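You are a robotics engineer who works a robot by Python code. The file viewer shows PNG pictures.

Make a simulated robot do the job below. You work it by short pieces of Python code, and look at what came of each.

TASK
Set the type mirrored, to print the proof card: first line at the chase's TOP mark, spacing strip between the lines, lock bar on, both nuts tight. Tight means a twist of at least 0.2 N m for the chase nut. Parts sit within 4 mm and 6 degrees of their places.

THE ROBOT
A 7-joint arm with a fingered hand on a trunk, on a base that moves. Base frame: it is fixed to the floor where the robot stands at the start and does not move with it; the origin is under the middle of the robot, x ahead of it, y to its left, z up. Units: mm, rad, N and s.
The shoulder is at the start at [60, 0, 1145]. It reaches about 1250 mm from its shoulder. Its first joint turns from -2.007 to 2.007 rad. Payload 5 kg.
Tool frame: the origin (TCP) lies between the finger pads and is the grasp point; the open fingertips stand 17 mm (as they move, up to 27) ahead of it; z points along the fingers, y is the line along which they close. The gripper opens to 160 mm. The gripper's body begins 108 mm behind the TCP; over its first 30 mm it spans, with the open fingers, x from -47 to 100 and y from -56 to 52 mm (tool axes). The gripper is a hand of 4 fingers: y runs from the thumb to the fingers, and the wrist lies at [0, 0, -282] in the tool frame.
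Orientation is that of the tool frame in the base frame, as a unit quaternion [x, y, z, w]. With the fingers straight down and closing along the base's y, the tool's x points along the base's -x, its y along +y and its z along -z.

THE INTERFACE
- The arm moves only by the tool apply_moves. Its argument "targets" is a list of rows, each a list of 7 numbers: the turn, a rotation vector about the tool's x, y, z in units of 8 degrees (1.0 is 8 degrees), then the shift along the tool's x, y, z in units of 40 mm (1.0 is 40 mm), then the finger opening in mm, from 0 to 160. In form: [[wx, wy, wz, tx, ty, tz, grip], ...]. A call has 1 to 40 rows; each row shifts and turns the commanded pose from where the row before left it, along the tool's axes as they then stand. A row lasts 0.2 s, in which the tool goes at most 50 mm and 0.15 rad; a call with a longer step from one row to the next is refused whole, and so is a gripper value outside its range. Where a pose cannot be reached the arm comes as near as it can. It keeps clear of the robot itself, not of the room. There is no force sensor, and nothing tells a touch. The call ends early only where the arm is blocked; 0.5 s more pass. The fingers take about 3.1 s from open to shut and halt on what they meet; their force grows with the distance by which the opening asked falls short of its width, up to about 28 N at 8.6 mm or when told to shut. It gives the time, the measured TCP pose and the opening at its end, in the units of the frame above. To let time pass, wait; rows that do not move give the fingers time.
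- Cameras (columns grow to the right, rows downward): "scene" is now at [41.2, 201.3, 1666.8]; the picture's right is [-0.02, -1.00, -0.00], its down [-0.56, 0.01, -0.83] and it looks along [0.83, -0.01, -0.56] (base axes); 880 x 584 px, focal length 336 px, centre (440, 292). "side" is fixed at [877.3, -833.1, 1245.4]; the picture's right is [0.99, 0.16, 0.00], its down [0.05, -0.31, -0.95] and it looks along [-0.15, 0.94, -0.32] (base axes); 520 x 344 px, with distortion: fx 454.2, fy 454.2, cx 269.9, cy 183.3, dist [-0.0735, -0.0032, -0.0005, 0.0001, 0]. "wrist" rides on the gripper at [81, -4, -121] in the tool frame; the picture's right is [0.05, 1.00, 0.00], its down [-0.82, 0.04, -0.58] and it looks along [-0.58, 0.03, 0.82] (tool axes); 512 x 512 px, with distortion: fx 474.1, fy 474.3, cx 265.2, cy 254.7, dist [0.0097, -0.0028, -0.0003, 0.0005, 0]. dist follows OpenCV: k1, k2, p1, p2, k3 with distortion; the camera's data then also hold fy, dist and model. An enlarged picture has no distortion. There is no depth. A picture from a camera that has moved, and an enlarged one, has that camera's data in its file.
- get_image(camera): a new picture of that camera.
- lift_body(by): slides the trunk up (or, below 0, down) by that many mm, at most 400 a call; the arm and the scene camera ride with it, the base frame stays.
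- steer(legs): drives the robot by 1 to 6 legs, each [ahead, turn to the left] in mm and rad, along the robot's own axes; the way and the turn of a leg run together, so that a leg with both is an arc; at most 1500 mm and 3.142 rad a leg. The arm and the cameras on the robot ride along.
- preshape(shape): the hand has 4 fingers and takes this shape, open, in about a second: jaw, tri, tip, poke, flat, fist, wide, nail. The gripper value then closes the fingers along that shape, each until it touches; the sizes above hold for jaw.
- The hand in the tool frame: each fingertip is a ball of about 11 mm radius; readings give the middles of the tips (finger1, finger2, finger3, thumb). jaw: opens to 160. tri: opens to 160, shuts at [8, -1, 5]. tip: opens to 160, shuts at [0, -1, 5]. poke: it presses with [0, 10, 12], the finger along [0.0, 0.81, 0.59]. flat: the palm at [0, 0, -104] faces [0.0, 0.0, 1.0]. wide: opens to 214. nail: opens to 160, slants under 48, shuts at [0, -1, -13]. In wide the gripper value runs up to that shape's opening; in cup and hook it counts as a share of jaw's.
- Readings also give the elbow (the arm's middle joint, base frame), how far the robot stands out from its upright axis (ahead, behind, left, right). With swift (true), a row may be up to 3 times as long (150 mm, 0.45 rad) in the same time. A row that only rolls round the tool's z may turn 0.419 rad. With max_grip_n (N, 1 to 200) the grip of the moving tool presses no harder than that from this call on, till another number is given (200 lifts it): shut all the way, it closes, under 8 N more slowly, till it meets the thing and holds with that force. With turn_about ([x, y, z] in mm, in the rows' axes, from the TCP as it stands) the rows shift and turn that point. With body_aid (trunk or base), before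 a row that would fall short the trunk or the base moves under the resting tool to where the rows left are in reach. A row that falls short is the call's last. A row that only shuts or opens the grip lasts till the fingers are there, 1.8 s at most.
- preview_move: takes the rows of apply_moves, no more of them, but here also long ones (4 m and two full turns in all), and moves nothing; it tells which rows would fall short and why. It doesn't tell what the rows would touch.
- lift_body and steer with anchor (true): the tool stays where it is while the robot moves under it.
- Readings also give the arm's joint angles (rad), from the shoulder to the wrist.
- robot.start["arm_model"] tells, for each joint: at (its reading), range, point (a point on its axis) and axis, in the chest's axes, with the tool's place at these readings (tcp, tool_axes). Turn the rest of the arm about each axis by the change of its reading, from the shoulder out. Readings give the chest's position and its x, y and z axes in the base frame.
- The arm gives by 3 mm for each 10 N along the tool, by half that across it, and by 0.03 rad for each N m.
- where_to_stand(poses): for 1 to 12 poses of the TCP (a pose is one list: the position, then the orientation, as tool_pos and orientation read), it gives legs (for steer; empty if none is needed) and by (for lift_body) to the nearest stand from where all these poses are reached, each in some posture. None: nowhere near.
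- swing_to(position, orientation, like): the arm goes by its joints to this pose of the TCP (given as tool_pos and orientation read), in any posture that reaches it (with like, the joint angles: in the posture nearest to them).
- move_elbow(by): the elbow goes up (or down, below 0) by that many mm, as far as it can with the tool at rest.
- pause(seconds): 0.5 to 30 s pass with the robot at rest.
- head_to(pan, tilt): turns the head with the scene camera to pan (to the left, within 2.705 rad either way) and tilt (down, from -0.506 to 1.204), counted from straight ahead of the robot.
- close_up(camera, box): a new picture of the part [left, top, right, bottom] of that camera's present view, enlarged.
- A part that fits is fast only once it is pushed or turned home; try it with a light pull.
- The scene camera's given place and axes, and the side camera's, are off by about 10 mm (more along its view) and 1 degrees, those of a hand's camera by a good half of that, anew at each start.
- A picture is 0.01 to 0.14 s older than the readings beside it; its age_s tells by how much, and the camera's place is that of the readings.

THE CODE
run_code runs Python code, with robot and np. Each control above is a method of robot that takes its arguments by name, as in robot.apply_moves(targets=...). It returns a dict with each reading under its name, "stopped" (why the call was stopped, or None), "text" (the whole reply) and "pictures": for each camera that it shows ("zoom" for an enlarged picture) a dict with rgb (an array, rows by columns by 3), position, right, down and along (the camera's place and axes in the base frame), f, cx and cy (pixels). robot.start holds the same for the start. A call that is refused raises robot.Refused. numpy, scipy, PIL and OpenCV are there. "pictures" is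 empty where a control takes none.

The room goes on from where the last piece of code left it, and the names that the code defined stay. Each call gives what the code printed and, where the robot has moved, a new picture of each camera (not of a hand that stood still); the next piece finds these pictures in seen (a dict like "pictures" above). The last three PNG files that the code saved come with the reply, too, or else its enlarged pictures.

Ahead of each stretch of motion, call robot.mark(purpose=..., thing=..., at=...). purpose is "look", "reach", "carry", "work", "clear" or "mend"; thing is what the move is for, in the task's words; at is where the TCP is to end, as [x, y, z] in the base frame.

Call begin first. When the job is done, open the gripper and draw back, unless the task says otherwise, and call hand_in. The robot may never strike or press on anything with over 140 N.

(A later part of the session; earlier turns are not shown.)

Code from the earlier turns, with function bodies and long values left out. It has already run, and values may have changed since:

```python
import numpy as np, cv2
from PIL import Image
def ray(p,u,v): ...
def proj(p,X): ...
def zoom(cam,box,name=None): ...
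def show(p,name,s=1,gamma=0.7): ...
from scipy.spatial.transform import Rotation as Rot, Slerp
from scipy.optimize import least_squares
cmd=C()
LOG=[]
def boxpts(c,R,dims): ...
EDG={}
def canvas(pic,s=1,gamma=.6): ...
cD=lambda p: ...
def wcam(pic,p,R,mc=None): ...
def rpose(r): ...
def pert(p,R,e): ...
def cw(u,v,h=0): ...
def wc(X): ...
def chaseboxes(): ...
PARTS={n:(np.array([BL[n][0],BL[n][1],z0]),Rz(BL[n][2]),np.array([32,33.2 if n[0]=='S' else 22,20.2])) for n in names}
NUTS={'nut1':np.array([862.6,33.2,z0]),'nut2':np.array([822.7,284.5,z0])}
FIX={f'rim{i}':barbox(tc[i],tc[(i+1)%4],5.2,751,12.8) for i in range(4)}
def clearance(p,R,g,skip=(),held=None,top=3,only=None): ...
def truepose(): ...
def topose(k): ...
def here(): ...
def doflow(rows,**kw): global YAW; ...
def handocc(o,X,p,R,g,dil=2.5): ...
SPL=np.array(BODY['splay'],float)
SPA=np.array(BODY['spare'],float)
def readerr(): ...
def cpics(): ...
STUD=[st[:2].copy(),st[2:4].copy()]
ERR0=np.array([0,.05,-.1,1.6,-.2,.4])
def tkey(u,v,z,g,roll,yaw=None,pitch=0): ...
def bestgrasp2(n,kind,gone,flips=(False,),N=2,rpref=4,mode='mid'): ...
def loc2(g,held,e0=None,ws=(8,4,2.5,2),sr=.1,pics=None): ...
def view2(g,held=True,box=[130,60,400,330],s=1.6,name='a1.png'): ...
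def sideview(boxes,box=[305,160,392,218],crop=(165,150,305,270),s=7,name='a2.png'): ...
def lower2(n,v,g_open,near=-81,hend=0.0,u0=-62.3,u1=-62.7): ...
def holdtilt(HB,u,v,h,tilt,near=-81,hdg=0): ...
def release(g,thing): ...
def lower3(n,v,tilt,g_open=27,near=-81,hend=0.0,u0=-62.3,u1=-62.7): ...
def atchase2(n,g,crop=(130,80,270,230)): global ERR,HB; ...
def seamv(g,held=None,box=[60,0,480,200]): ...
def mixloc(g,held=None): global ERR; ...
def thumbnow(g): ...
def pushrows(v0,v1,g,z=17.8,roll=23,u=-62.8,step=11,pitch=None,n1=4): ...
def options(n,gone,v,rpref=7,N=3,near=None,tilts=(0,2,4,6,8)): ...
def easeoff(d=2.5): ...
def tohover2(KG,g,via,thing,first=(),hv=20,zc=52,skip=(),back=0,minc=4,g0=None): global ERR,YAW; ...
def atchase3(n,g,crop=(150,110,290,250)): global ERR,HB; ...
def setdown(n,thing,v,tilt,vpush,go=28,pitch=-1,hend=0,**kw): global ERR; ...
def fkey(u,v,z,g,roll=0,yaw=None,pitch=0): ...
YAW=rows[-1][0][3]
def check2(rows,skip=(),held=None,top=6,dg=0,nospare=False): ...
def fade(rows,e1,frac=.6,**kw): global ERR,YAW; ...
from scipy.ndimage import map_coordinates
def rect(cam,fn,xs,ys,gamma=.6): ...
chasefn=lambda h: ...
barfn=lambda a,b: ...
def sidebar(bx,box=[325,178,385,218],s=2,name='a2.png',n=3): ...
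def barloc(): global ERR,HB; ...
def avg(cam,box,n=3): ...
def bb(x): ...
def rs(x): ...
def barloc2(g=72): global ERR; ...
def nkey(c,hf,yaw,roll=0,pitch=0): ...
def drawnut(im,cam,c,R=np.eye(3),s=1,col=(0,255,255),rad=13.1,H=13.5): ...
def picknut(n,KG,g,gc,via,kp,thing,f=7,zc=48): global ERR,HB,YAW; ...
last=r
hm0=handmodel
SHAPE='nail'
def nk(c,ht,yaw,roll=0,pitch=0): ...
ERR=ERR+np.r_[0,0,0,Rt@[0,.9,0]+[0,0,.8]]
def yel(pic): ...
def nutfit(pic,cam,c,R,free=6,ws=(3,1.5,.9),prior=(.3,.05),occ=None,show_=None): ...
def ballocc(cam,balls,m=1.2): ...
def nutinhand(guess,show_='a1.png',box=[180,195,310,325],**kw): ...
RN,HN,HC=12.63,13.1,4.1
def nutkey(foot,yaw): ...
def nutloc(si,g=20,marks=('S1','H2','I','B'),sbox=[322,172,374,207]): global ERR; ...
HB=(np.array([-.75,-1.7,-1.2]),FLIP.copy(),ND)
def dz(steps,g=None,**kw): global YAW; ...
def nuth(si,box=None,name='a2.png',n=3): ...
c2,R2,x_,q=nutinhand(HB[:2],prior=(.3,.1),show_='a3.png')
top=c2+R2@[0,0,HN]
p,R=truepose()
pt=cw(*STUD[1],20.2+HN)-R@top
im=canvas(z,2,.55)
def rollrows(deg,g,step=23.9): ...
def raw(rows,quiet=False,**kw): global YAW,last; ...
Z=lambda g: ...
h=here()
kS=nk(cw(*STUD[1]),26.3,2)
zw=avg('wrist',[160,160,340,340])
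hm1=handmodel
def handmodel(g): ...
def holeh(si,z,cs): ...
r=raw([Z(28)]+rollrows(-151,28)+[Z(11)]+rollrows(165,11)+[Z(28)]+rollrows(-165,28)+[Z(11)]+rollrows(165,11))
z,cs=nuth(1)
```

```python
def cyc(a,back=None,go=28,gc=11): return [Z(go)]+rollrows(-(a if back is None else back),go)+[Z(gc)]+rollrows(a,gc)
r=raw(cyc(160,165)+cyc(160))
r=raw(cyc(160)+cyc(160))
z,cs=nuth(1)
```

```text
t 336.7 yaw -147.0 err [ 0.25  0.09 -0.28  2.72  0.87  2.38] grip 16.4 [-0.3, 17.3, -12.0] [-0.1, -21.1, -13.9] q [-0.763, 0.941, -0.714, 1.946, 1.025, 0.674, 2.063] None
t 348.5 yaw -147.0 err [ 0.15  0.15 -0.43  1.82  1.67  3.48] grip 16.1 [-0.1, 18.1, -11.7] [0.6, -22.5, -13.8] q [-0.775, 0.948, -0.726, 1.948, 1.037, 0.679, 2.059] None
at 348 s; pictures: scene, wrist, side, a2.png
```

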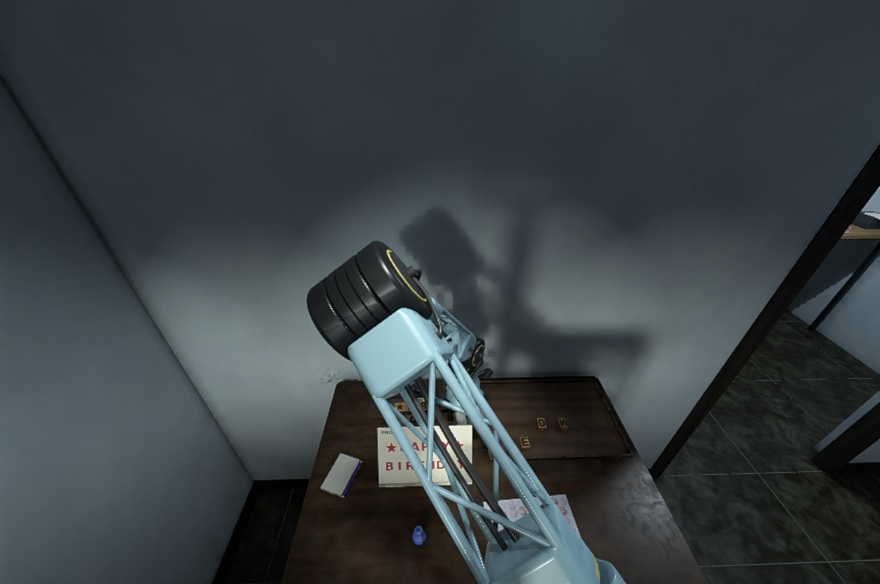

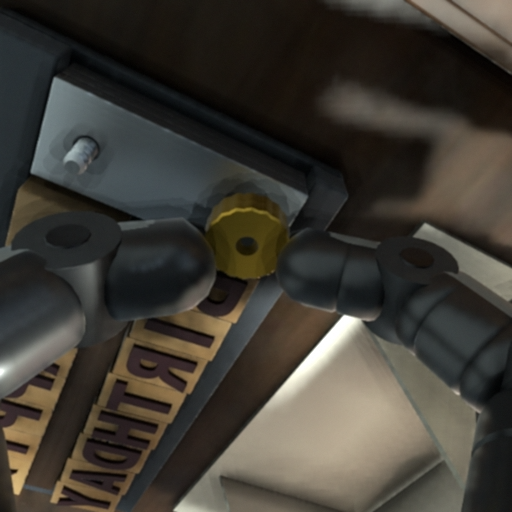

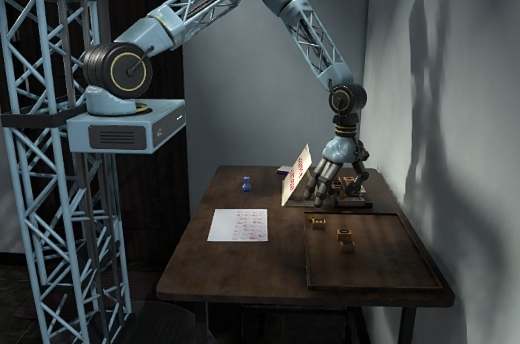

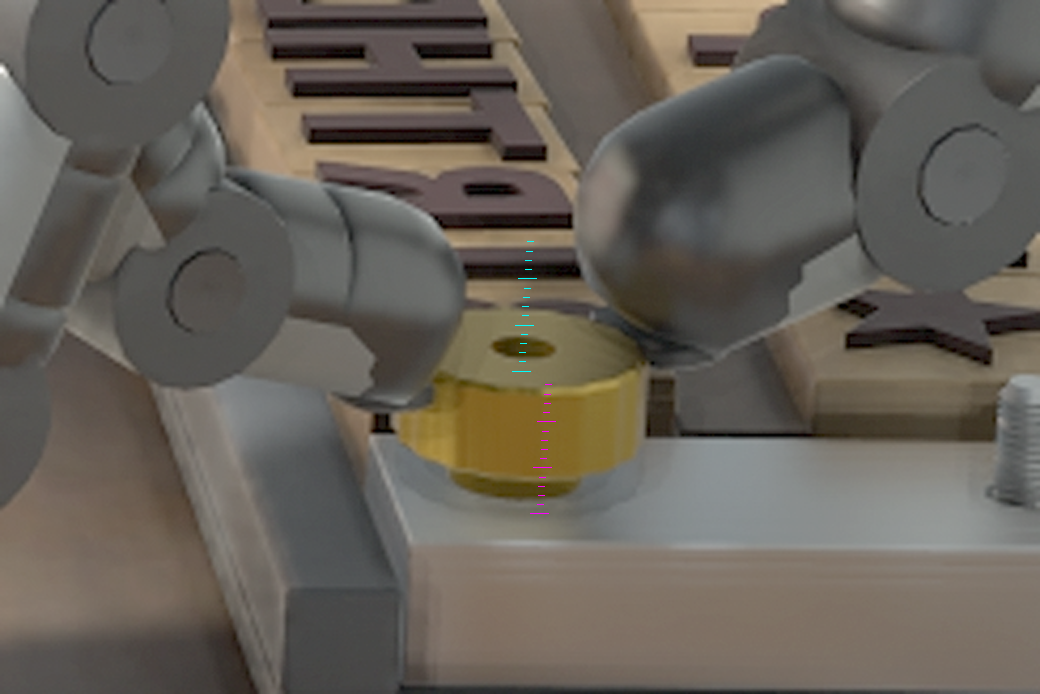

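```python
c1=cyc(160);c1[0]=[0,0,0,0,0,0,28]
c1.insert(1,[0,0,-.9,0,0,1.3/40,28]);c1=c1[:2]+rollrows(-(160-7.2),28)+[Z(11)]+rollrows(160,11)
r=raw(c1+cyc(160))
r=raw(cyc(160))
z,cs=nuth(1)
zw=avg('wrist',[160,160,340,340]);show(zw,'a3.png',1.5,.45)
```

```text
t 360.4 yaw -147.0 err [-0.06 -0.26 -0.53  3.12  0.27  4.18] grip 15.5 [0.1, 18.6, -11.5] [0.5, -22.0, -13.5] q [-0.789, 0.96, -0.745, 1.948, 1.056, 0.686, 2.049] None
t 366.4 yaw -147.0 err [-0.    0.1  -0.18  2.92  0.57  3.88] grip 15.5 [0.1, 18.6, -11.5] [0.5, -22.0, -13.5] q [-0.791, 0.963, -0.749, 1.946, 1.059, 0.695, 2.04] None
at 366 s; pictures: scene, wrist, side, a2.png, a3.png
```

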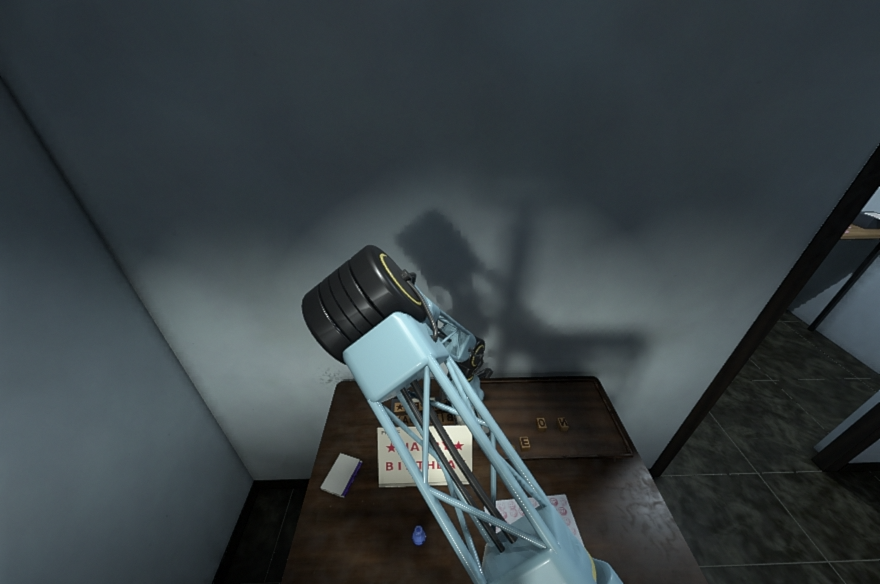

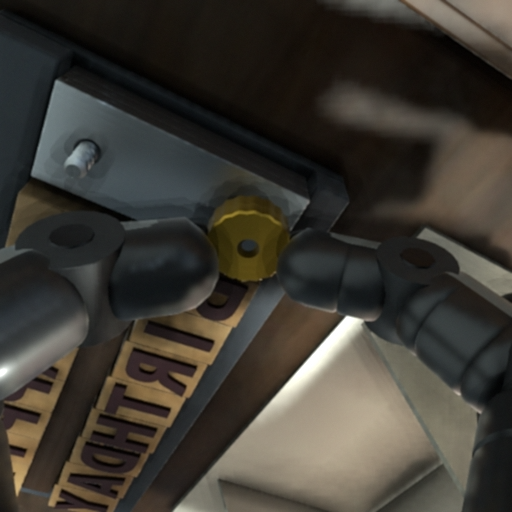

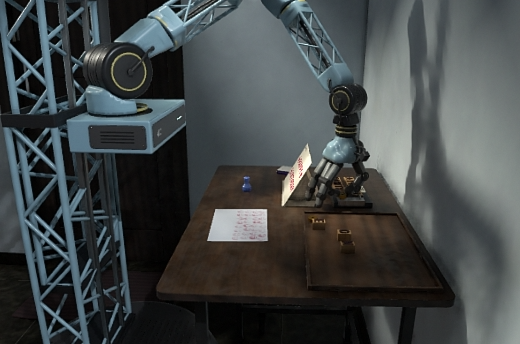

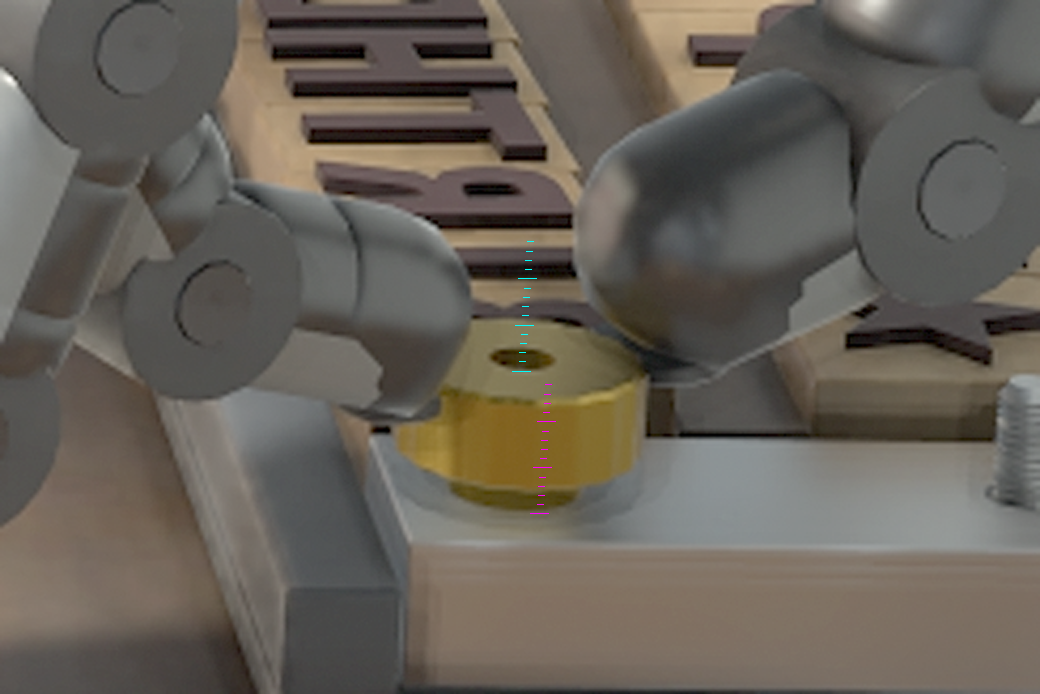

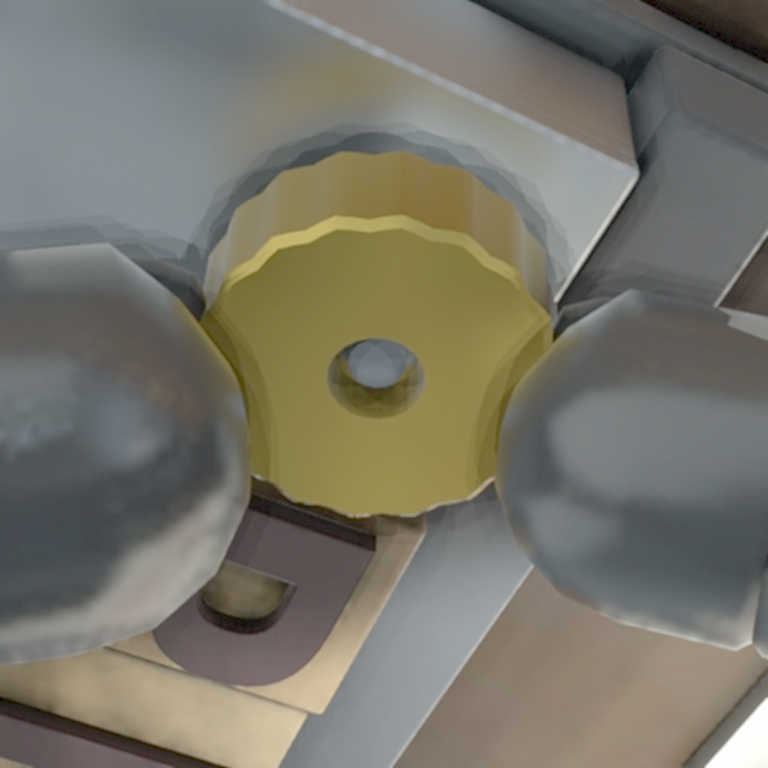

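```python
def holey(z,cs,si):
    """side-picture height of the nut's bore (dark ellipse), as the foot's height"""
    G=z['rgb'].astype(float).mean(2);u0=proj(cs,cw(*STUD[si],29.5))[0];x0,y0=int(u0[0]),int(u0[1]-2.75)
    W=G[y0-14:y0+13,x0-20:x0+21];Ws=cv2.GaussianBlur(W,(0,0),2);iy,ix=np.unravel_index(Ws[4:-4,8:-8].argmin(),Ws[4:-4,8:-8].shape);cy,cx=y0-14+4+iy,x0-20+8+ix
    cx=x0
    for _ in range(3):
        W=G[cy-9:cy+10,cx-21:cx+22];bg=np.percentile(W,75);lo=np.percentile(W,12);m=np.clip((bg-W)/(bg-lo),0,1);m=np.clip((m-.25)/.35,0,1)
        yy,xx=np.mgrid[cy-9:cy+10,cx-21:cx+22];y=(m*yy).sum()/m.sum()+.5;x=(m*xx).sum()/m.sum()+.5;cy,cx=int(y),int(x)
    a=proj(cs,cw(*STUD[si],28.1))[0];b=proj(cs,cw(*STUD[si],29.1))[0]
    return round(x*2,1),round(y*2,1),round(15+(y+2.75-a[1])/(b[1]-a[1]),2)
print(holey(z,cs,1))
r=raw(cyc(160,gc=9),max_grip_n=10)
z,cs=nuth(1);print(holey(z,cs,1))
zw=avg('wrist',[160,160,340,340]);show(zw,'a3.png',1.5,.45)
```

```text
(np.float64(522.1), np.float64(359.0), np.float64(16.27))
t 372.5 yaw -147.0 err [ 0.31  0.19 -0.02  2.72  0.27  4.08] grip 14.9 [0.3, 17.8, -10.5] [-0.1, -21.0, -14.0] q [-0.794, 0.963, -0.759, 1.948, 1.07, 0.703, 2.026] None
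(np.float64(521.9), np.float64(359.2), np.float64(16.25))
at 373 s; pictures: scene, wrist, side, a2.png, a3.png
```

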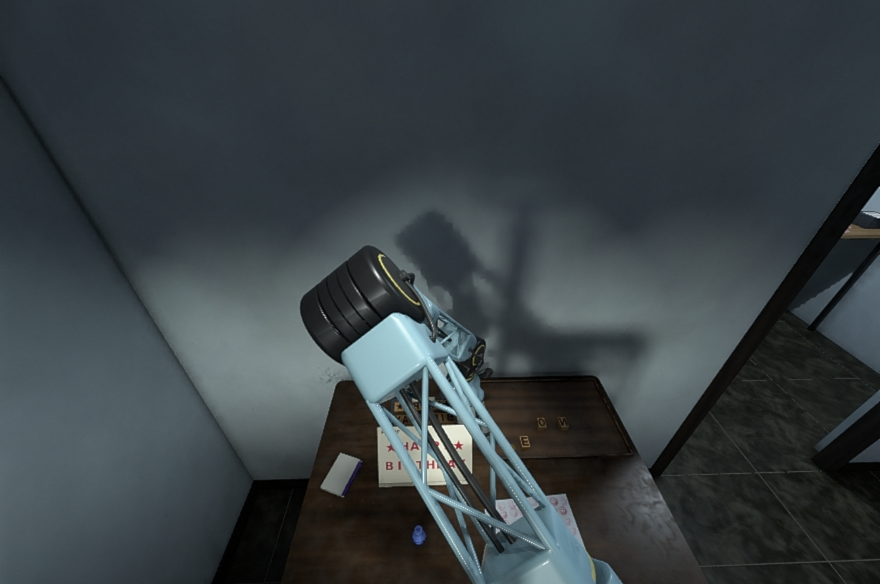

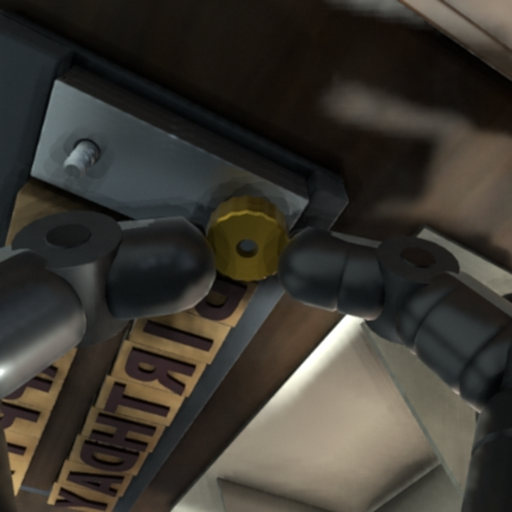

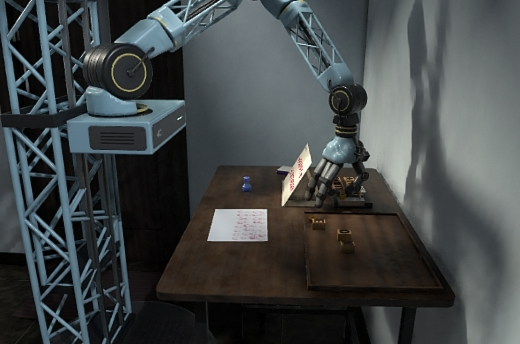

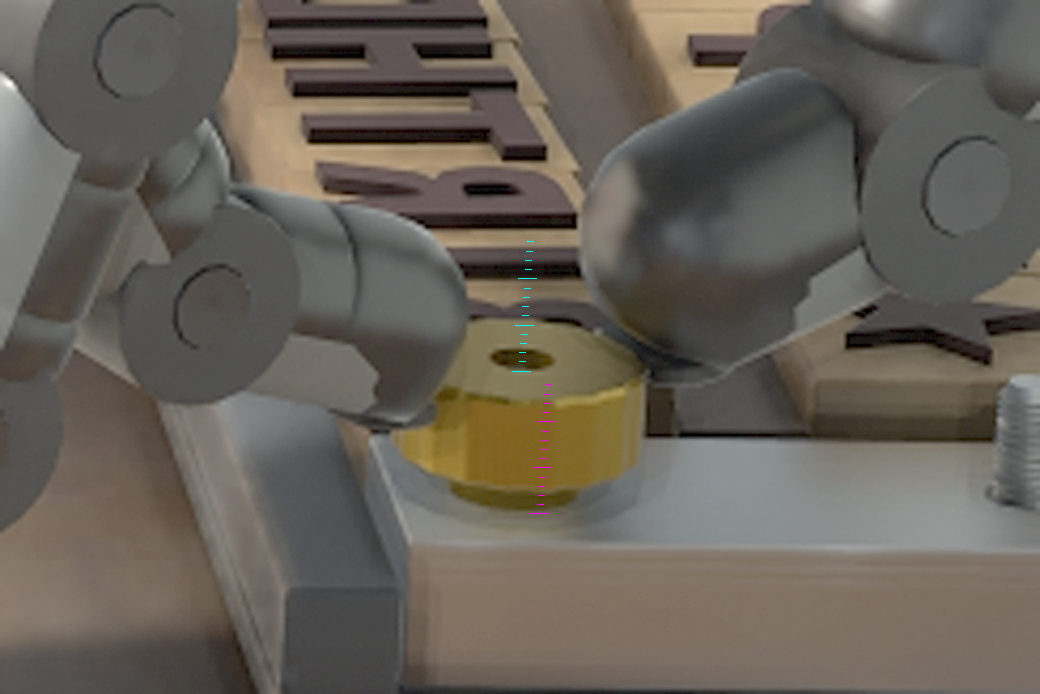

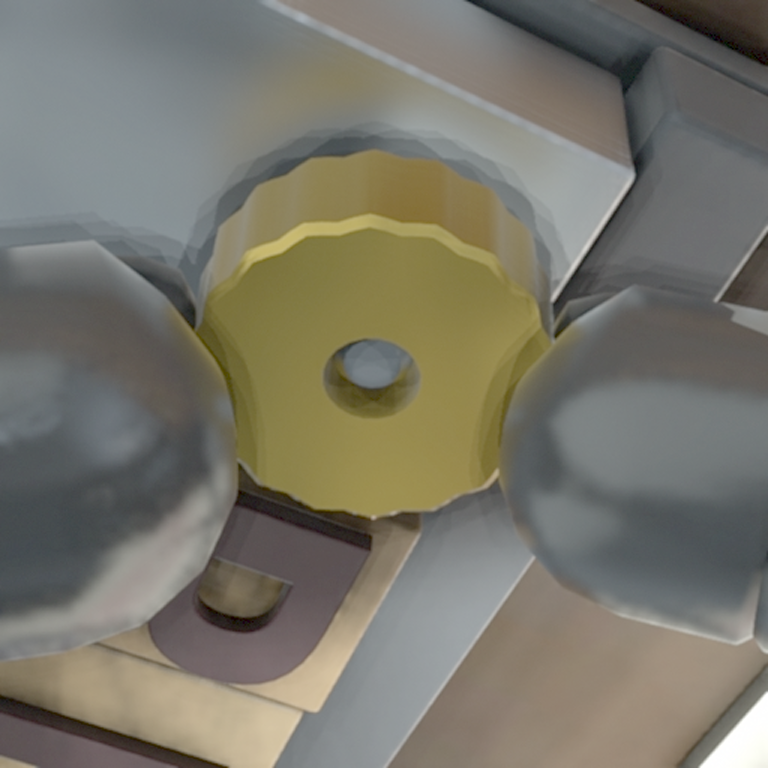

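```python
def snaps(): return [avg('wrist',b,3) for b in ([0,40,200,240],[0,312,200,512],[312,40,512,240],[160,20,360,220],[130,312,330,512])]
def hitscene(o,d):
    """first hit of rays with the known boxes or the table"""
    t=(750.3-o[2])/d[:,2];B=[PARTS[m] for m in PARTS]+list(FIX.values())+list(chaseboxes().values())
    for c,Rb,dd in B:
        oo=(o-c)@Rb;D=d@Rb;lo=np.array([-dd[0]/2,-dd[1]/2,0]);hi=np.array([dd[0]/2,dd[1]/2,dd[2]])
        with np.errstate(divide='ignore',invalid='ignore'):
            t1=(lo-oo)/D;t2=(hi-oo)/D
        a=np.minimum(t1,t2).max(1);b=np.maximum(t1,t2).min(1);ok=(a<b)&(a>20)&(a<t);t=np.where(ok,a,t)
    return o+d*t[:,None]
def springback(A,B,g=(15,30)):
    """small motion of the tool between two sets of wrist pictures, from tracked corners"""
    p,R=truepose();Xs=[];Us=[];K=[]
    for k,(a,b) in enumerate(zip(A,B)):
        ga,gb=[cv2.cvtColor((255*(q['rgb']/255.)**.6).astype(np.uint8),cv2.COLOR_RGB2GRAY) for q in(a,b)]
        pts=cv2.goodFeaturesToTrack(cv2.GaussianBlur(ga,(0,0),1.2),120,.02,9,blockSize=9)
        if pts is None: continue
        q,st,er=cv2.calcOpticalFlowPyrLK(ga,gb,pts,None,winSize=(21,21),maxLevel=2);bk,_,_=cv2.calcOpticalFlowPyrLK(gb,ga,q,None,winSize=(21,21),maxLevel=2)
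        ok=(st[:,0]==1)&(np.linalg.norm((bk-pts)[:,0],axis=1)<.3);pts=pts[ok,0]+.5;q=q[ok,0]+.5
        cam=wcam(a,p,R);d=np.array([ray(cam,*u)[1] for u in pts]);X=hitscene(cam['position'],d)
        free=~(handocc(cam['position'],X,p,R,g[0],5)|handocc(cam['position'],X,p,R,g[1],5))
        Xs.append(X[free]);Us.append(q[free]);K.append(a)
    def res(x): return np.concatenate([(proj(wcam(a,*pert(p,R,x)),X)-u).ravel() for a,X,u in zip(K,Xs,Us) if len(X)])
    s=least_squares(res,np.zeros(6),loss='cauchy',f_scale=.2)
    return s.x,(len(s.fun)//2,round(float(np.median(np.abs(s.fun))),3))
A=snaps();r=raw([Z(28)]);B=snaps();x,q=springback(A,B);print(x,q,'twist',-np.radians(x[2])/.03)
```

```text
t 374.0 yaw -147.0 err [ 0.35  0.04 -0.02  3.62  1.27  2.98] grip 29.1 [0.1, 24.6, -12.4] [-0.4, -26.6, -13.9] q [-0.796, 0.965, -0.757, 1.946, 1.072, 0.703, 2.03] None
[ 0.01 -0.03 -0.04  0.61  1.63 -0.4 ] (161, 0.143) twist 0.022853281291583108
at 374 s; pictures: scene, wrist, side, 888_zoom.png, 889_zoom.png, 890_zoom.png
```

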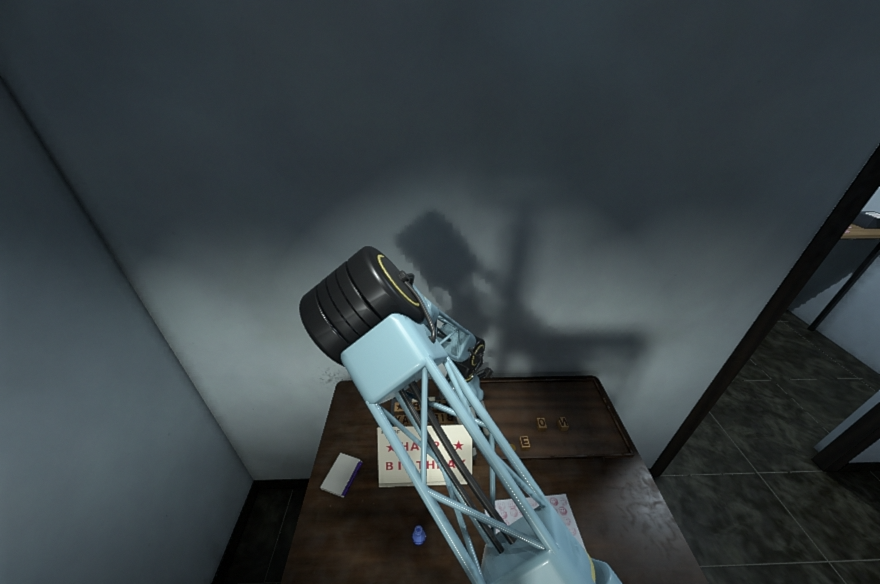

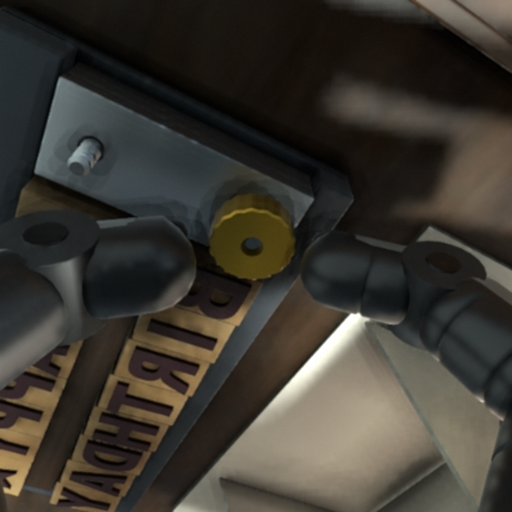

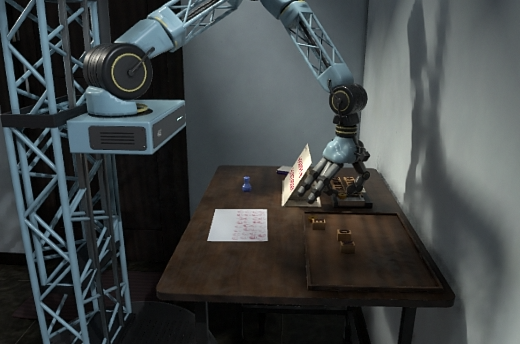

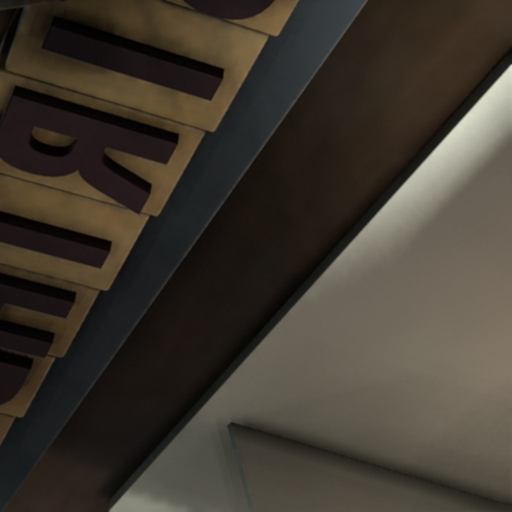

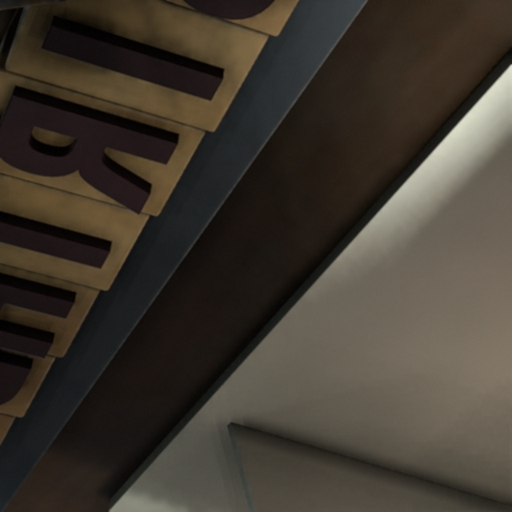

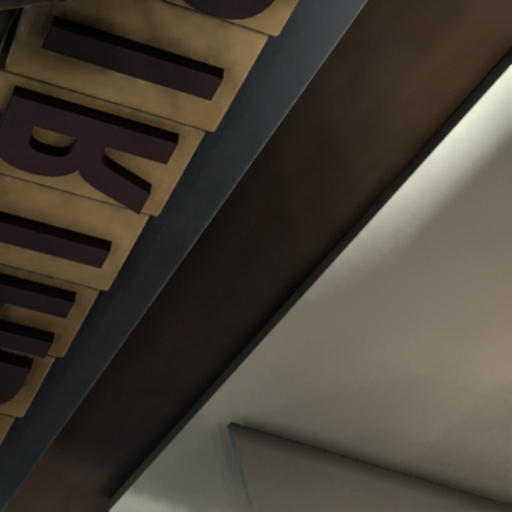

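```python
import inspect
print(cmd.p,YAW,cmd.g,ERR,ERR0,HB,NUTS,RN,HN, SPL,SPA)
z,cs=nuth(1);print(holey(z,cs,1))
Image.fromarray(robot.get_image(camera='wrist')['pictures']['wrist']['rgb']).resize((1024,1024),Image.LANCZOS).save('a1.png')
z=avg('side',[250,110,450,243],2);Image.fromarray(canvas(z,2,.6)).save('a3.png')
```

```text
[893.28 429.73 778.72] -146.99999999999994 28 [ 0.1   0.05 -0.05  2.81  0.99  1.84] [ 0.    0.05 -0.1   1.6  -0.2   0.4 ] (array([-0.75, -1.7 , -1.2 ]), array([[-1.,  0.,  0.],
       [ 0.,  1.,  0.],
       [ 0.,  0., -1.]]), array([25.3, 25.3, 13.1])) {'nut2': array([821.91, 284.23, 754.34])} 12.63 13.1 [[  30.    124.    -14.5    11.  ]
 [  30.    121.6   -19.8    11.  ]
 [  30.    119.2   -25.1    11.  ]
 [  30.    116.8   -30.4    11.  ]
 [  30.    114.4   -35.7    11.  ]
 [  30.    112.    -41.     11.  ]
 [  30.    112.    -41.     12.  ]
 [  30.    108.29  -45.29   12.  ]
 [  30.    104.57  -49.57   12.  ]
 [  30.    100.86  -53.86   12.  ]
 [  30.     97.14  -58.14   12.  ]
 [  30.     93.43  -62.43   12.  ]
 [  30.     89.71  -66.71   12.  ]
 [  30.     86.    -71.     12.  ]
 [  30.     86.    -71.     13.  ]
 [  30.     81.9   -74.4    13.  ]
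 [  30.     77.8   -77.8    13.  ]
 [  30.     73.7   -81.2    13.  ]
 [  30.     69.6   -84.6    13.  ]
 [  30.     65.5   -88.     13.  ]
 [  30.     61.4   -91.4    13.  ]
 [  30.     57.3   -94.8    13.  ]
 [  30.     53.2   -98.2    13.  ]
 [  30.     49.1  -101.6    13.  ]
 [  30.     45.   -105.     13.  ]
 [ -30.    124.    -14.5    11.  ]
 [ -30.    121.6   -19.8    11.  ]
 [ -30.    119.2   -25.1    11.  ]
 [ -30.    116.8   -30.4    11.  ]
 [ -30.    114.4   -35.7    11.  ]
 [ -30.    112.    -41.     11.  ]
 [ -30.    112.    -41.     12.  ]
 [ -30.    108.29  -45.29   12.  ]
 [ -30.    104.57  -49.57   12.  ]
 [ -30.    100.86  -53.86   12.  ]
 [ -30.     97.14  -58.14   12.  ]
 [ -30.     93.43  -62.43   12.  ]
 [ -30.     89.71  -66.71   12.  ]
 [ -30.     86.    -71.     12.  ]
 [ -30.     86.    -71.     13.  ]
 [ -30.     81.9   -74.4    13.  ]
 [ -30.     77.8   -77.8    13.  ]
 [ -30.     73.7   -81.2    13.  ]
 [ -30.     69.6   -84.6    13.  ]
 [ -30.     65.5   -88.     13.  ]
 [ -30.     61.4   -91.4    13.  ]
 [ -30.     57.3   -94.8    13.  ]
 [ -30.     53.2   -98.2    13.  ]
 [ -30.     49.1  -101.6    13.  ]
 [ -30.     45.   -105.     13.  ]] [[ 30.    95.     4.    11.  ]
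 [ 30.    94.4   -1.8   11.  ]
 [ 30.    93.8   -7.6   11.  ]
 [ 30.    93.2  -13.4   11.  ]
 [ 30.    92.6  -19.2   11.  ]
 [ 30.    92.   -25.    11.  ]
 [ 30.    92.   -25.    12.  ]
 [ 30.    90.   -29.62  12.  ]
 [ 30.    88.   -34.25  12.  ]
 [ 30.    86.   -38.88  12.  ]
 [ 30.    84.   -43.5   12.  ]
 [ 30.    82.   -48.12  12.  ]
 [ 30.    80.   -52.75  12.  ]
 [ 30.    78.   -57.38  12.  ]
 [ 30.    76.   -62.    12.  ]
 [-30.    95.     4.    11.  ]
 [-30.    94.4   -1.8   11.  ]
 [-30.    93.8   -7.6   11.  ]
 [-30.    93.2  -13.4   11.  ]
 [-30.    92.6  -19.2   11.  ]
 [-30.    92.   -25.    11.  ]
 [-30.    92.   -25.    12.  ]
 [-30.    90.   -29.62  12.  ]
 [-30.    88.   -34.25  12.  ]
 [-30.    86.   -38.88  12.  ]
 [-30.    84.   -43.5   12.  ]
 [-30.    82.   -48.12  12.  ]
 [-30.    80.   -52.75  12.  ]
 [-30.    78.   -57.38  12.  ]
 [-30.    76.   -62.    12.  ]]
(np.float64(522.0), np.float64(359.1), np.float64(16.25))
at 374 s; pictures: a2.png, a1.png, a3.png
```

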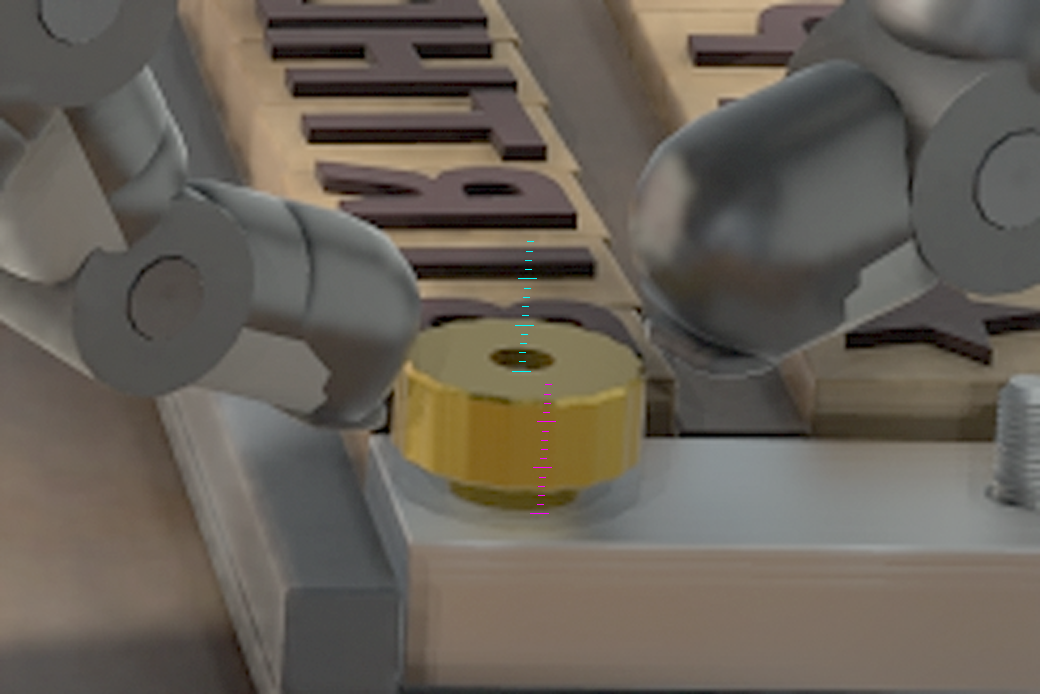

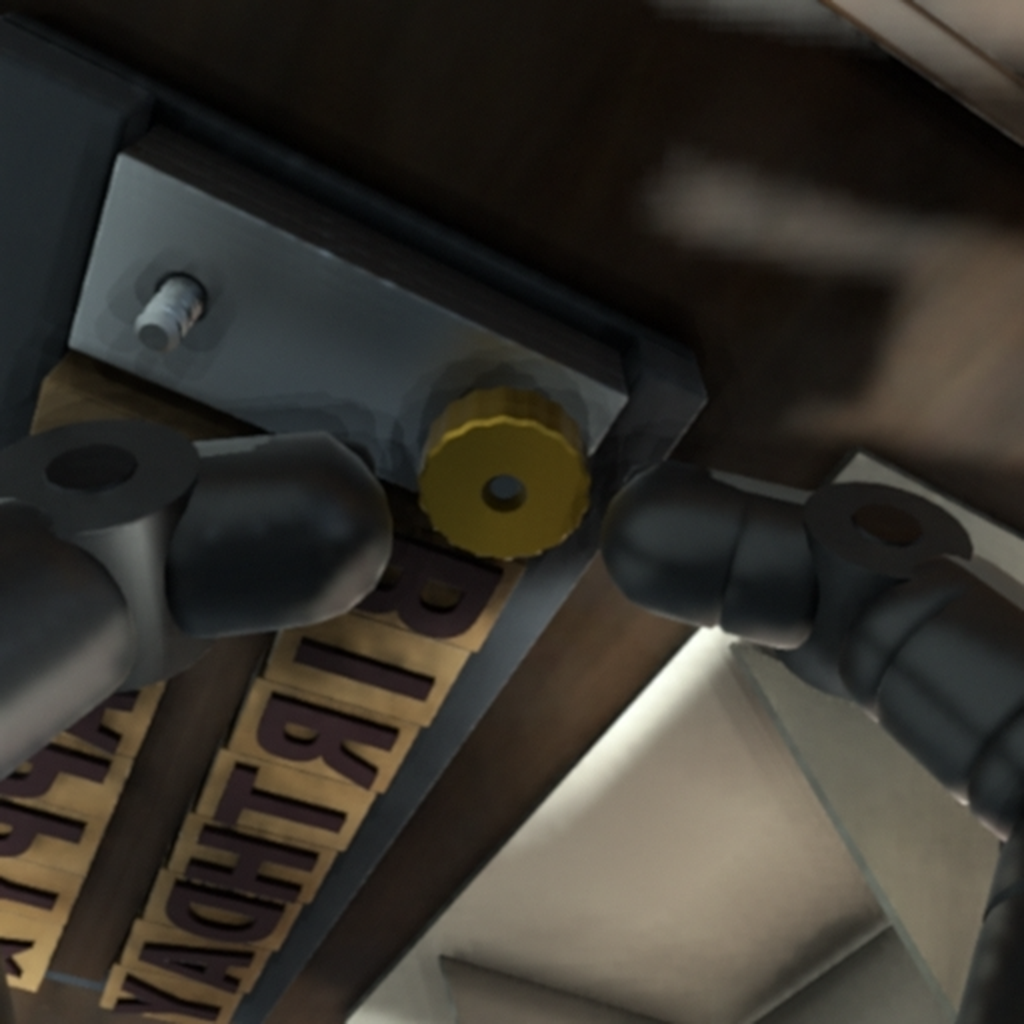

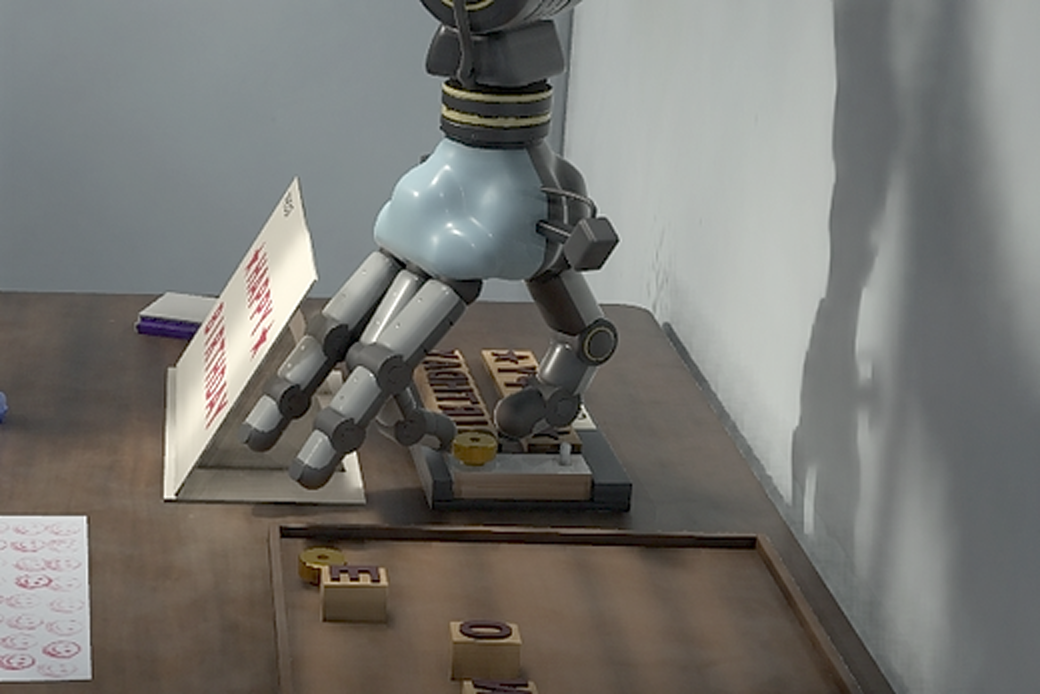

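```python
for L in LOG[-34:]:
    r=L['r'];p,R=rpose(r);e=np.r_[np.degrees(Rot.from_matrix(R@L['R'].T).as_rotvec()),p-L['p']]
    print(r['time_s'],'yaw',round(np.degrees(np.arctan2(L['R'][1,1],L['R'][0,1])),1),'z',round(L['p'][2],1),'err',e,'g',r['grip_width'],r['fingertips'],r['joint angles'][-1])
print(FIX.keys());print({k:(wc(v[0]),v[2]) for k,v in chaseboxes().items()})
```

```text
248.9 yaw -80.8 z 788.7 err [ 0.1   0.02 -0.11  4.   -0.76  1.49] g 26.0 [[30.2, 123.3, -13.6], [0.3, 24.2, 5.7], [-30.6, 122.7, -14.0], [0.1, -24.5, 4.2]] 1.424
250.8 yaw -81.0 z 793.6 err [ 0.02 -0.03 -0.15  4.29  0.41  2.49] g 26.3 [[29.8, 125.1, -15.0], [0.3, 24.2, 5.7], [-30.3, 125.0, -14.9], [0.1, -24.5, 4.2]] 1.587
257.5 yaw 118.4 z 801.4 err [ 0.21 -0.09 -0.31  1.61  0.33  2.19] g 37.5 [[29.8, 125.1, -15.0], [0.0, 29.0, 6.1], [-30.3, 125.0, -14.9], [0.7, -30.7, 3.7]] -2.079
259.7 yaw 118.5 z 781.2 err [ 0.29 -0.13 -0.39  1.16  2.07  1.97] g 29.0 [[30.2, 110.2, -3.2], [-0.5, 23.2, 6.4], [-29.9, 109.4, -2.9], [0.0, -27.0, 3.3]] -2.073
264.0 yaw 9.5 z 797.6 err [ 0.08 -0.39 -0.01  3.21  1.23  2.83] g 29.0 [[29.9, 94.9, 5.4], [-0.5, 23.2, 6.4], [-30.2, 94.3, 5.7], [0.0, -27.0, 3.3]] 0.295
265.2 yaw 9.9 z 788.3 err [-0.05 -0.08  0.06  2.61 -0.27  2.92] g 29.0 [[29.9, 94.9, 5.4], [-0.5, 23.2, 6.4], [-30.2, 94.3, 5.7], [0.0, -27.0, 3.3]] 0.286
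266.3 yaw 9.9 z 788.3 err [-0.05 -0.08  0.06  2.31 -0.07  3.42] g 33.3 [[29.9, 94.9, 5.4], [0.1, 25.2, 6.3], [-30.2, 94.3, 5.7], [0.5, -28.9, 5.0]] 0.286
268.6 yaw 9.3 z 791.3 err [ 0.34 -0.29 -0.22  2.5   1.19  0.56] g 38.5 [[29.5, 124.8, -15.1], [-0.1, 29.2, 6.8], [-31.0, 125.0, -14.8], [-0.1, -30.4, 4.2]] -0.017
270.5 yaw 9.4 z 777.1 err [ 0.16 -0.03 -0.23  2.62  0.42  2.27] g 38.5 [[29.5, 124.8, -15.1], [-0.1, 29.2, 6.8], [-31.0, 125.0, -14.8], [-0.1, -30.4, 4.2]] 0.014
271.6 yaw 9.6 z 776.7 err [-0.19  0.05 -0.64  4.4  -1.72  2.76] g 39.1 [[29.5, 124.8, -15.1], [0.5, 30.5, 7.4], [-31.0, 125.0, -14.8], [-0.1, -30.4, 4.2]] 0.023
275.1 yaw 101.8 z 795.1 err [ 0.18  0.13 -0.35  0.35  0.6   3.66] g 84.6 [[29.5, 124.8, -15.1], [-0.2, 52.0, 5.4], [-31.0, 125.0, -14.8], [0.5, -55.9, 4.3]] -1.562
277.4 yaw 102.4 z 775.6 err [-0.01 -0.03 -0.2   2.51  0.08  2.33] g 71.8 [[30.1, 107.4, -2.3], [0.5, 46.4, 6.0], [-30.1, 106.5, -1.8], [-0.1, -49.3, 4.0]] -1.559
280.9 yaw 9.4 z 812.6 err [-0.04  0.06  0.14  3.76  0.51  2.44] g 71.3 [[30.1, 99.4, 2.8], [0.5, 46.4, 6.0], [-30.0, 95.4, 4.0], [-0.1, -49.3, 4.0]] 0.035
282.0 yaw 9.2 z 808.1 err [-0.12 -0.02 -0.07  2.93  0.93  2.87] g 89.2 [[30.2, 95.4, 5.5], [0.5, 46.4, 6.0], [-30.0, 95.4, 4.0], [-0.1, -49.3, 4.0]] 0.035
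283.7 yaw 9.4 z 799.6 err [ 0.05  0.01 -0.22  3.64 -0.33  3.88] g 66.3 [[29.8, 123.9, -13.7], [-0.9, 43.4, 6.9], [-29.9, 123.9, -15.2], [-0.3, -46.5, 4.4]] 0.028
287.4 yaw 118.1 z 791.8 err [-0.03 -0.31  0.03  2.99 -0.93  0.46] g 34.0 [[30.2, 120.2, -10.0], [0.0, 26.4, 6.4], [-30.3, 125.4, -15.5], [0.1, -30.2, 4.3]] -1.925
290.0 yaw 118.5 z 774.5 err [ 0.24 -0.   -0.03  2.9  -0.23  1.85] g 21.4 [[29.7, 105.5, -0.4], [0.7, 18.1, 5.5], [-30.6, 107.2, -2.1], [-0.2, -21.7, 3.3]] -1.918
292.9 yaw 66.1 z 807.9 err [-0.22  0.05  0.11  4.95 -0.01  1.14] g 18.6 [[29.7, 124.8, -15.2], [-0.1, 20.2, 6.0], [-30.5, 125.6, -14.7], [0.3, -21.1, 3.9]] -0.67
296.6 yaw 118.1 z 789.8 err [ 0.17 -0.14 -0.19  1.5   1.1   1.5 ] g 40.8 [[29.7, 121.8, -12.2], [0.0, 26.6, -12.1], [-30.0, 121.1, -11.5], [-0.2, -35.7, -11.8]] -1.908
297.8 yaw 118.5 z 759.4 err [-0.12  0.03 -0.17  2.63  2.15  2.42] g 35.4 [[29.5, 120.4, -11.4], [0.2, 28.2, -11.6], [-30.0, 121.2, -11.5], [0.6, -30.4, -14.0]] -1.878
300.7 yaw 117.0 z 771.9 err [ 0.02 -0.05 -0.09  2.11  0.65  1.92] g 18.5 [[29.9, 103.4, 0.9], [-0.4, 17.9, -12.3], [-30.2, 108.0, -0.3], [0.3, -23.9, -13.7]] -1.869
304.6 yaw 8.1 z 787.1 err [ 0.24  0.05 -0.07  3.95  2.15  3.76] g 18.6 [[30.1, 94.5, 4.4], [-0.4, 17.9, -12.3], [-30.2, 108.0, -0.3], [0.3, -23.9, -13.7]] 0.024
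306.0 yaw 8.1 z 777.9 err [ 0.17  0.12 -0.07  3.99  0.91  3.64] g 18.7 [[30.1, 94.5, 4.4], [-0.4, 17.9, -12.3], [-30.2, 108.0, -0.3], [0.3, -23.9, -13.7]] 0.03
306.9 yaw -7.9 z 774.9 err [ 0.09  0.01 -0.1   2.53  1.7   2.59] g 18.7 [[30.1, 94.5, 4.4], [-0.4, 17.9, -12.3], [-30.2, 108.0, -0.3], [0.3, -23.9, -13.7]] 0.22
307.7 yaw -7.9 z 771.4 err [0.1  0.18 0.22 3.03 0.3  2.49] g 19.1 [[30.1, 94.5, 4.4], [-0.1, 18.6, -12.8], [-30.2, 108.0, -0.3], [0.3, -23.9, -13.7]] 0.216
309.7 yaw 2.0 z 780.0 err [-0.14 -0.2  -0.26  2.12  0.47  2.18] g 30.0 [[29.6, 123.7, -13.7], [-0.4, 24.4, -11.9], [-30.1, 124.4, -14.7], [0.4, -28.3, -14.0]] 0.106
312.7 yaw -138.0 z 780.0 err [ 0.2  -0.   -0.46  2.92  0.97  4.08] g 16.2 [[30.8, 95.0, 4.7], [0.0, 18.3, -12.3], [-29.6, 95.2, 4.6], [0.3, -21.4, -14.3]] 1.943
324.5 yaw -152.0 z 780.0 err [ 0.2  -0.01 -0.41  3.32  0.27  4.18] g 16.8 [[29.8, 94.9, 3.5], [-0.3, 17.3, -12.0], [-30.8, 94.5, 4.4], [-0.2, -21.7, -14.7]] 2.143
336.7 yaw -147.0 z 780.0 err [ 0.25  0.09 -0.28  2.72  0.87  2.38] g 16.4 [[30.4, 94.6, 4.4], [-0.3, 17.3, -12.0], [-30.0, 94.6, 4.0], [-0.1, -21.1, -13.9]] 2.063
348.5 yaw -147.0 z 780.0 err [ 0.15  0.15 -0.43  1.82  1.67  3.48] g 16.1 [[29.3, 94.4, 4.6], [-0.1, 18.1, -11.7], [-29.3, 99.2, 2.4], [0.6, -22.5, -13.8]] 2.059
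360.4 yaw -147.0 z 778.7 err [-0.06 -0.26 -0.53  3.12  0.27  4.18] g 15.5 [[29.3, 94.4, 4.6], [0.1, 18.6, -11.5], [-30.5, 102.1, 2.0], [0.5, -22.0, -13.5]] 2.049
366.4 yaw -147.0 z 778.7 err [-0.    0.1  -0.18  2.92  0.57  3.88] g 15.5 [[29.9, 95.5, 4.4], [0.1, 18.6, -11.5], [-30.1, 95.0, 3.8], [0.5, -22.0, -13.5]] 2.04
372.5 yaw -147.0 z 778.7 err [ 0.31  0.19 -0.02  2.72  0.27  4.08] g 14.9 [[30.5, 93.6, 4.7], [0.3, 17.8, -10.5], [-30.1, 95.0, 3.8], [-0.1, -21.0, -14.0]] 2.026
374.0 yaw -147.0 z 778.7 err [ 0.35  0.04 -0.02  3.62  1.27  2.98] g 29.1 [[30.1, 123.3, -12.8], [0.1, 24.6, -12.4], [-30.0, 123.1, -12.9], [-0.4, -26.6, -13.9]] 2.03
dict_keys(['rim0', 'rim1', 'rim2', 'rim3', 'tray', 'card', 'cardbase', 'rib-160_0', 'rib-160_1', 'rib-160_2', 'rib-160_3', 'rib-28_0', 'rib-28_1', 'rib-28_2', 'rib-28_3'])
{'cTOP': (array([  11.  , -101.63,    0.  ]), array([ 22.  , 226.26,  11.87])), 'cLEFT': (array([-39.95,   5.75,   0.  ]), array([79.91, 11.5 , 11.87])), 'cNEAR': (array([ -85.66, -101.63,    0.  ]), array([ 11.5 , 226.26,  11.87])), 'cFLOOR': (array([ -34.7 , -101.63,   -5.  ]), array([113.41, 226.26,   5.  ]))}
at 374 s; pictures: none, as the robot has not moved
```

```python
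def flute(si,name=None,htop=29.3,pose=None):
    p,R=truepose() if pose is None else pose
    pic=avg('wrist',[185,180,325,320],2);cam=wcam(pic,p,R);c=cw(*STUD[si],htop)
    I=pic['rgb'].astype(np.float32)
    def samp(X):
        uv=proj(cam,X.reshape(-1,3)).reshape(*X.shape[:-1],2).astype(np.float32)-.5
        return cv2.remap(I,uv[...,0],uv[...,1],cv2.INTER_LINEAR)
    g=np.arange(-18,18,.05);xx,yy=np.meshgrid(g,-g)
    im=samp(np.stack([c[0]+xx,c[1]+yy,c[2]+0*xx],-1));Y=im[...,0]-im[...,2]
    # the bore gives the middle
    m=(np.hypot(xx,yy)<6)&(Y<.55*np.median(Y[(np.hypot(xx,yy)>6)&(np.hypot(xx,yy)<9)]));o=np.array([xx[m].mean(),yy[m].mean()])
    th=np.radians(np.arange(0,360,.5));rr=np.arange(10,15,.03)
    P=samp(np.stack([c[0]+o[0]+rr[:,None]*np.cos(th),c[1]+o[1]+rr[:,None]*np.sin(th),c[2]+0*rr[:,None]*th],-1))
    S=P[(rr>11.6)&(rr<13.2)].mean(0);S=S[:,0]+S[:,1]-S[:,2]
    from scipy.ndimage import uniform_filter1d as uf
    S=S-uf(S,40,mode='wrap');d=cam['position']-c;a0=np.arctan2(d[1],d[0]);out=[]
    for a in (a0,a0+np.pi):
        w=np.clip(np.cos(th-a)-.3,0,1);f=(S*w*np.exp(18j*th)).sum()/w.sum();out+=[round(np.degrees(np.angle(f))/18%20,1),round(abs(f),1)]
    if name:
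        im=np.uint8(255*np.clip(im/140,0,1)**.7).copy()
        for a in range(0,360,20):
            q=[(int(360+(o[0]+r*np.cos(np.radians(a)))*20),int(360-(o[1]+r*np.sin(np.radians(a)))*20)) for r in(10,11.3)];cv2.line(im,*q,(255,0,255),1,cv2.LINE_AA)
        Image.fromarray(im).save(name)
    return out,o.round(2)
print(flute(1,'a1.png'))
```

```text
([np.float64(6.8), np.float64(6.1), np.float64(7.4), np.float64(7.0)], array([ 0.5 , -1.95]))
at 374 s; pictures: a1.png
```

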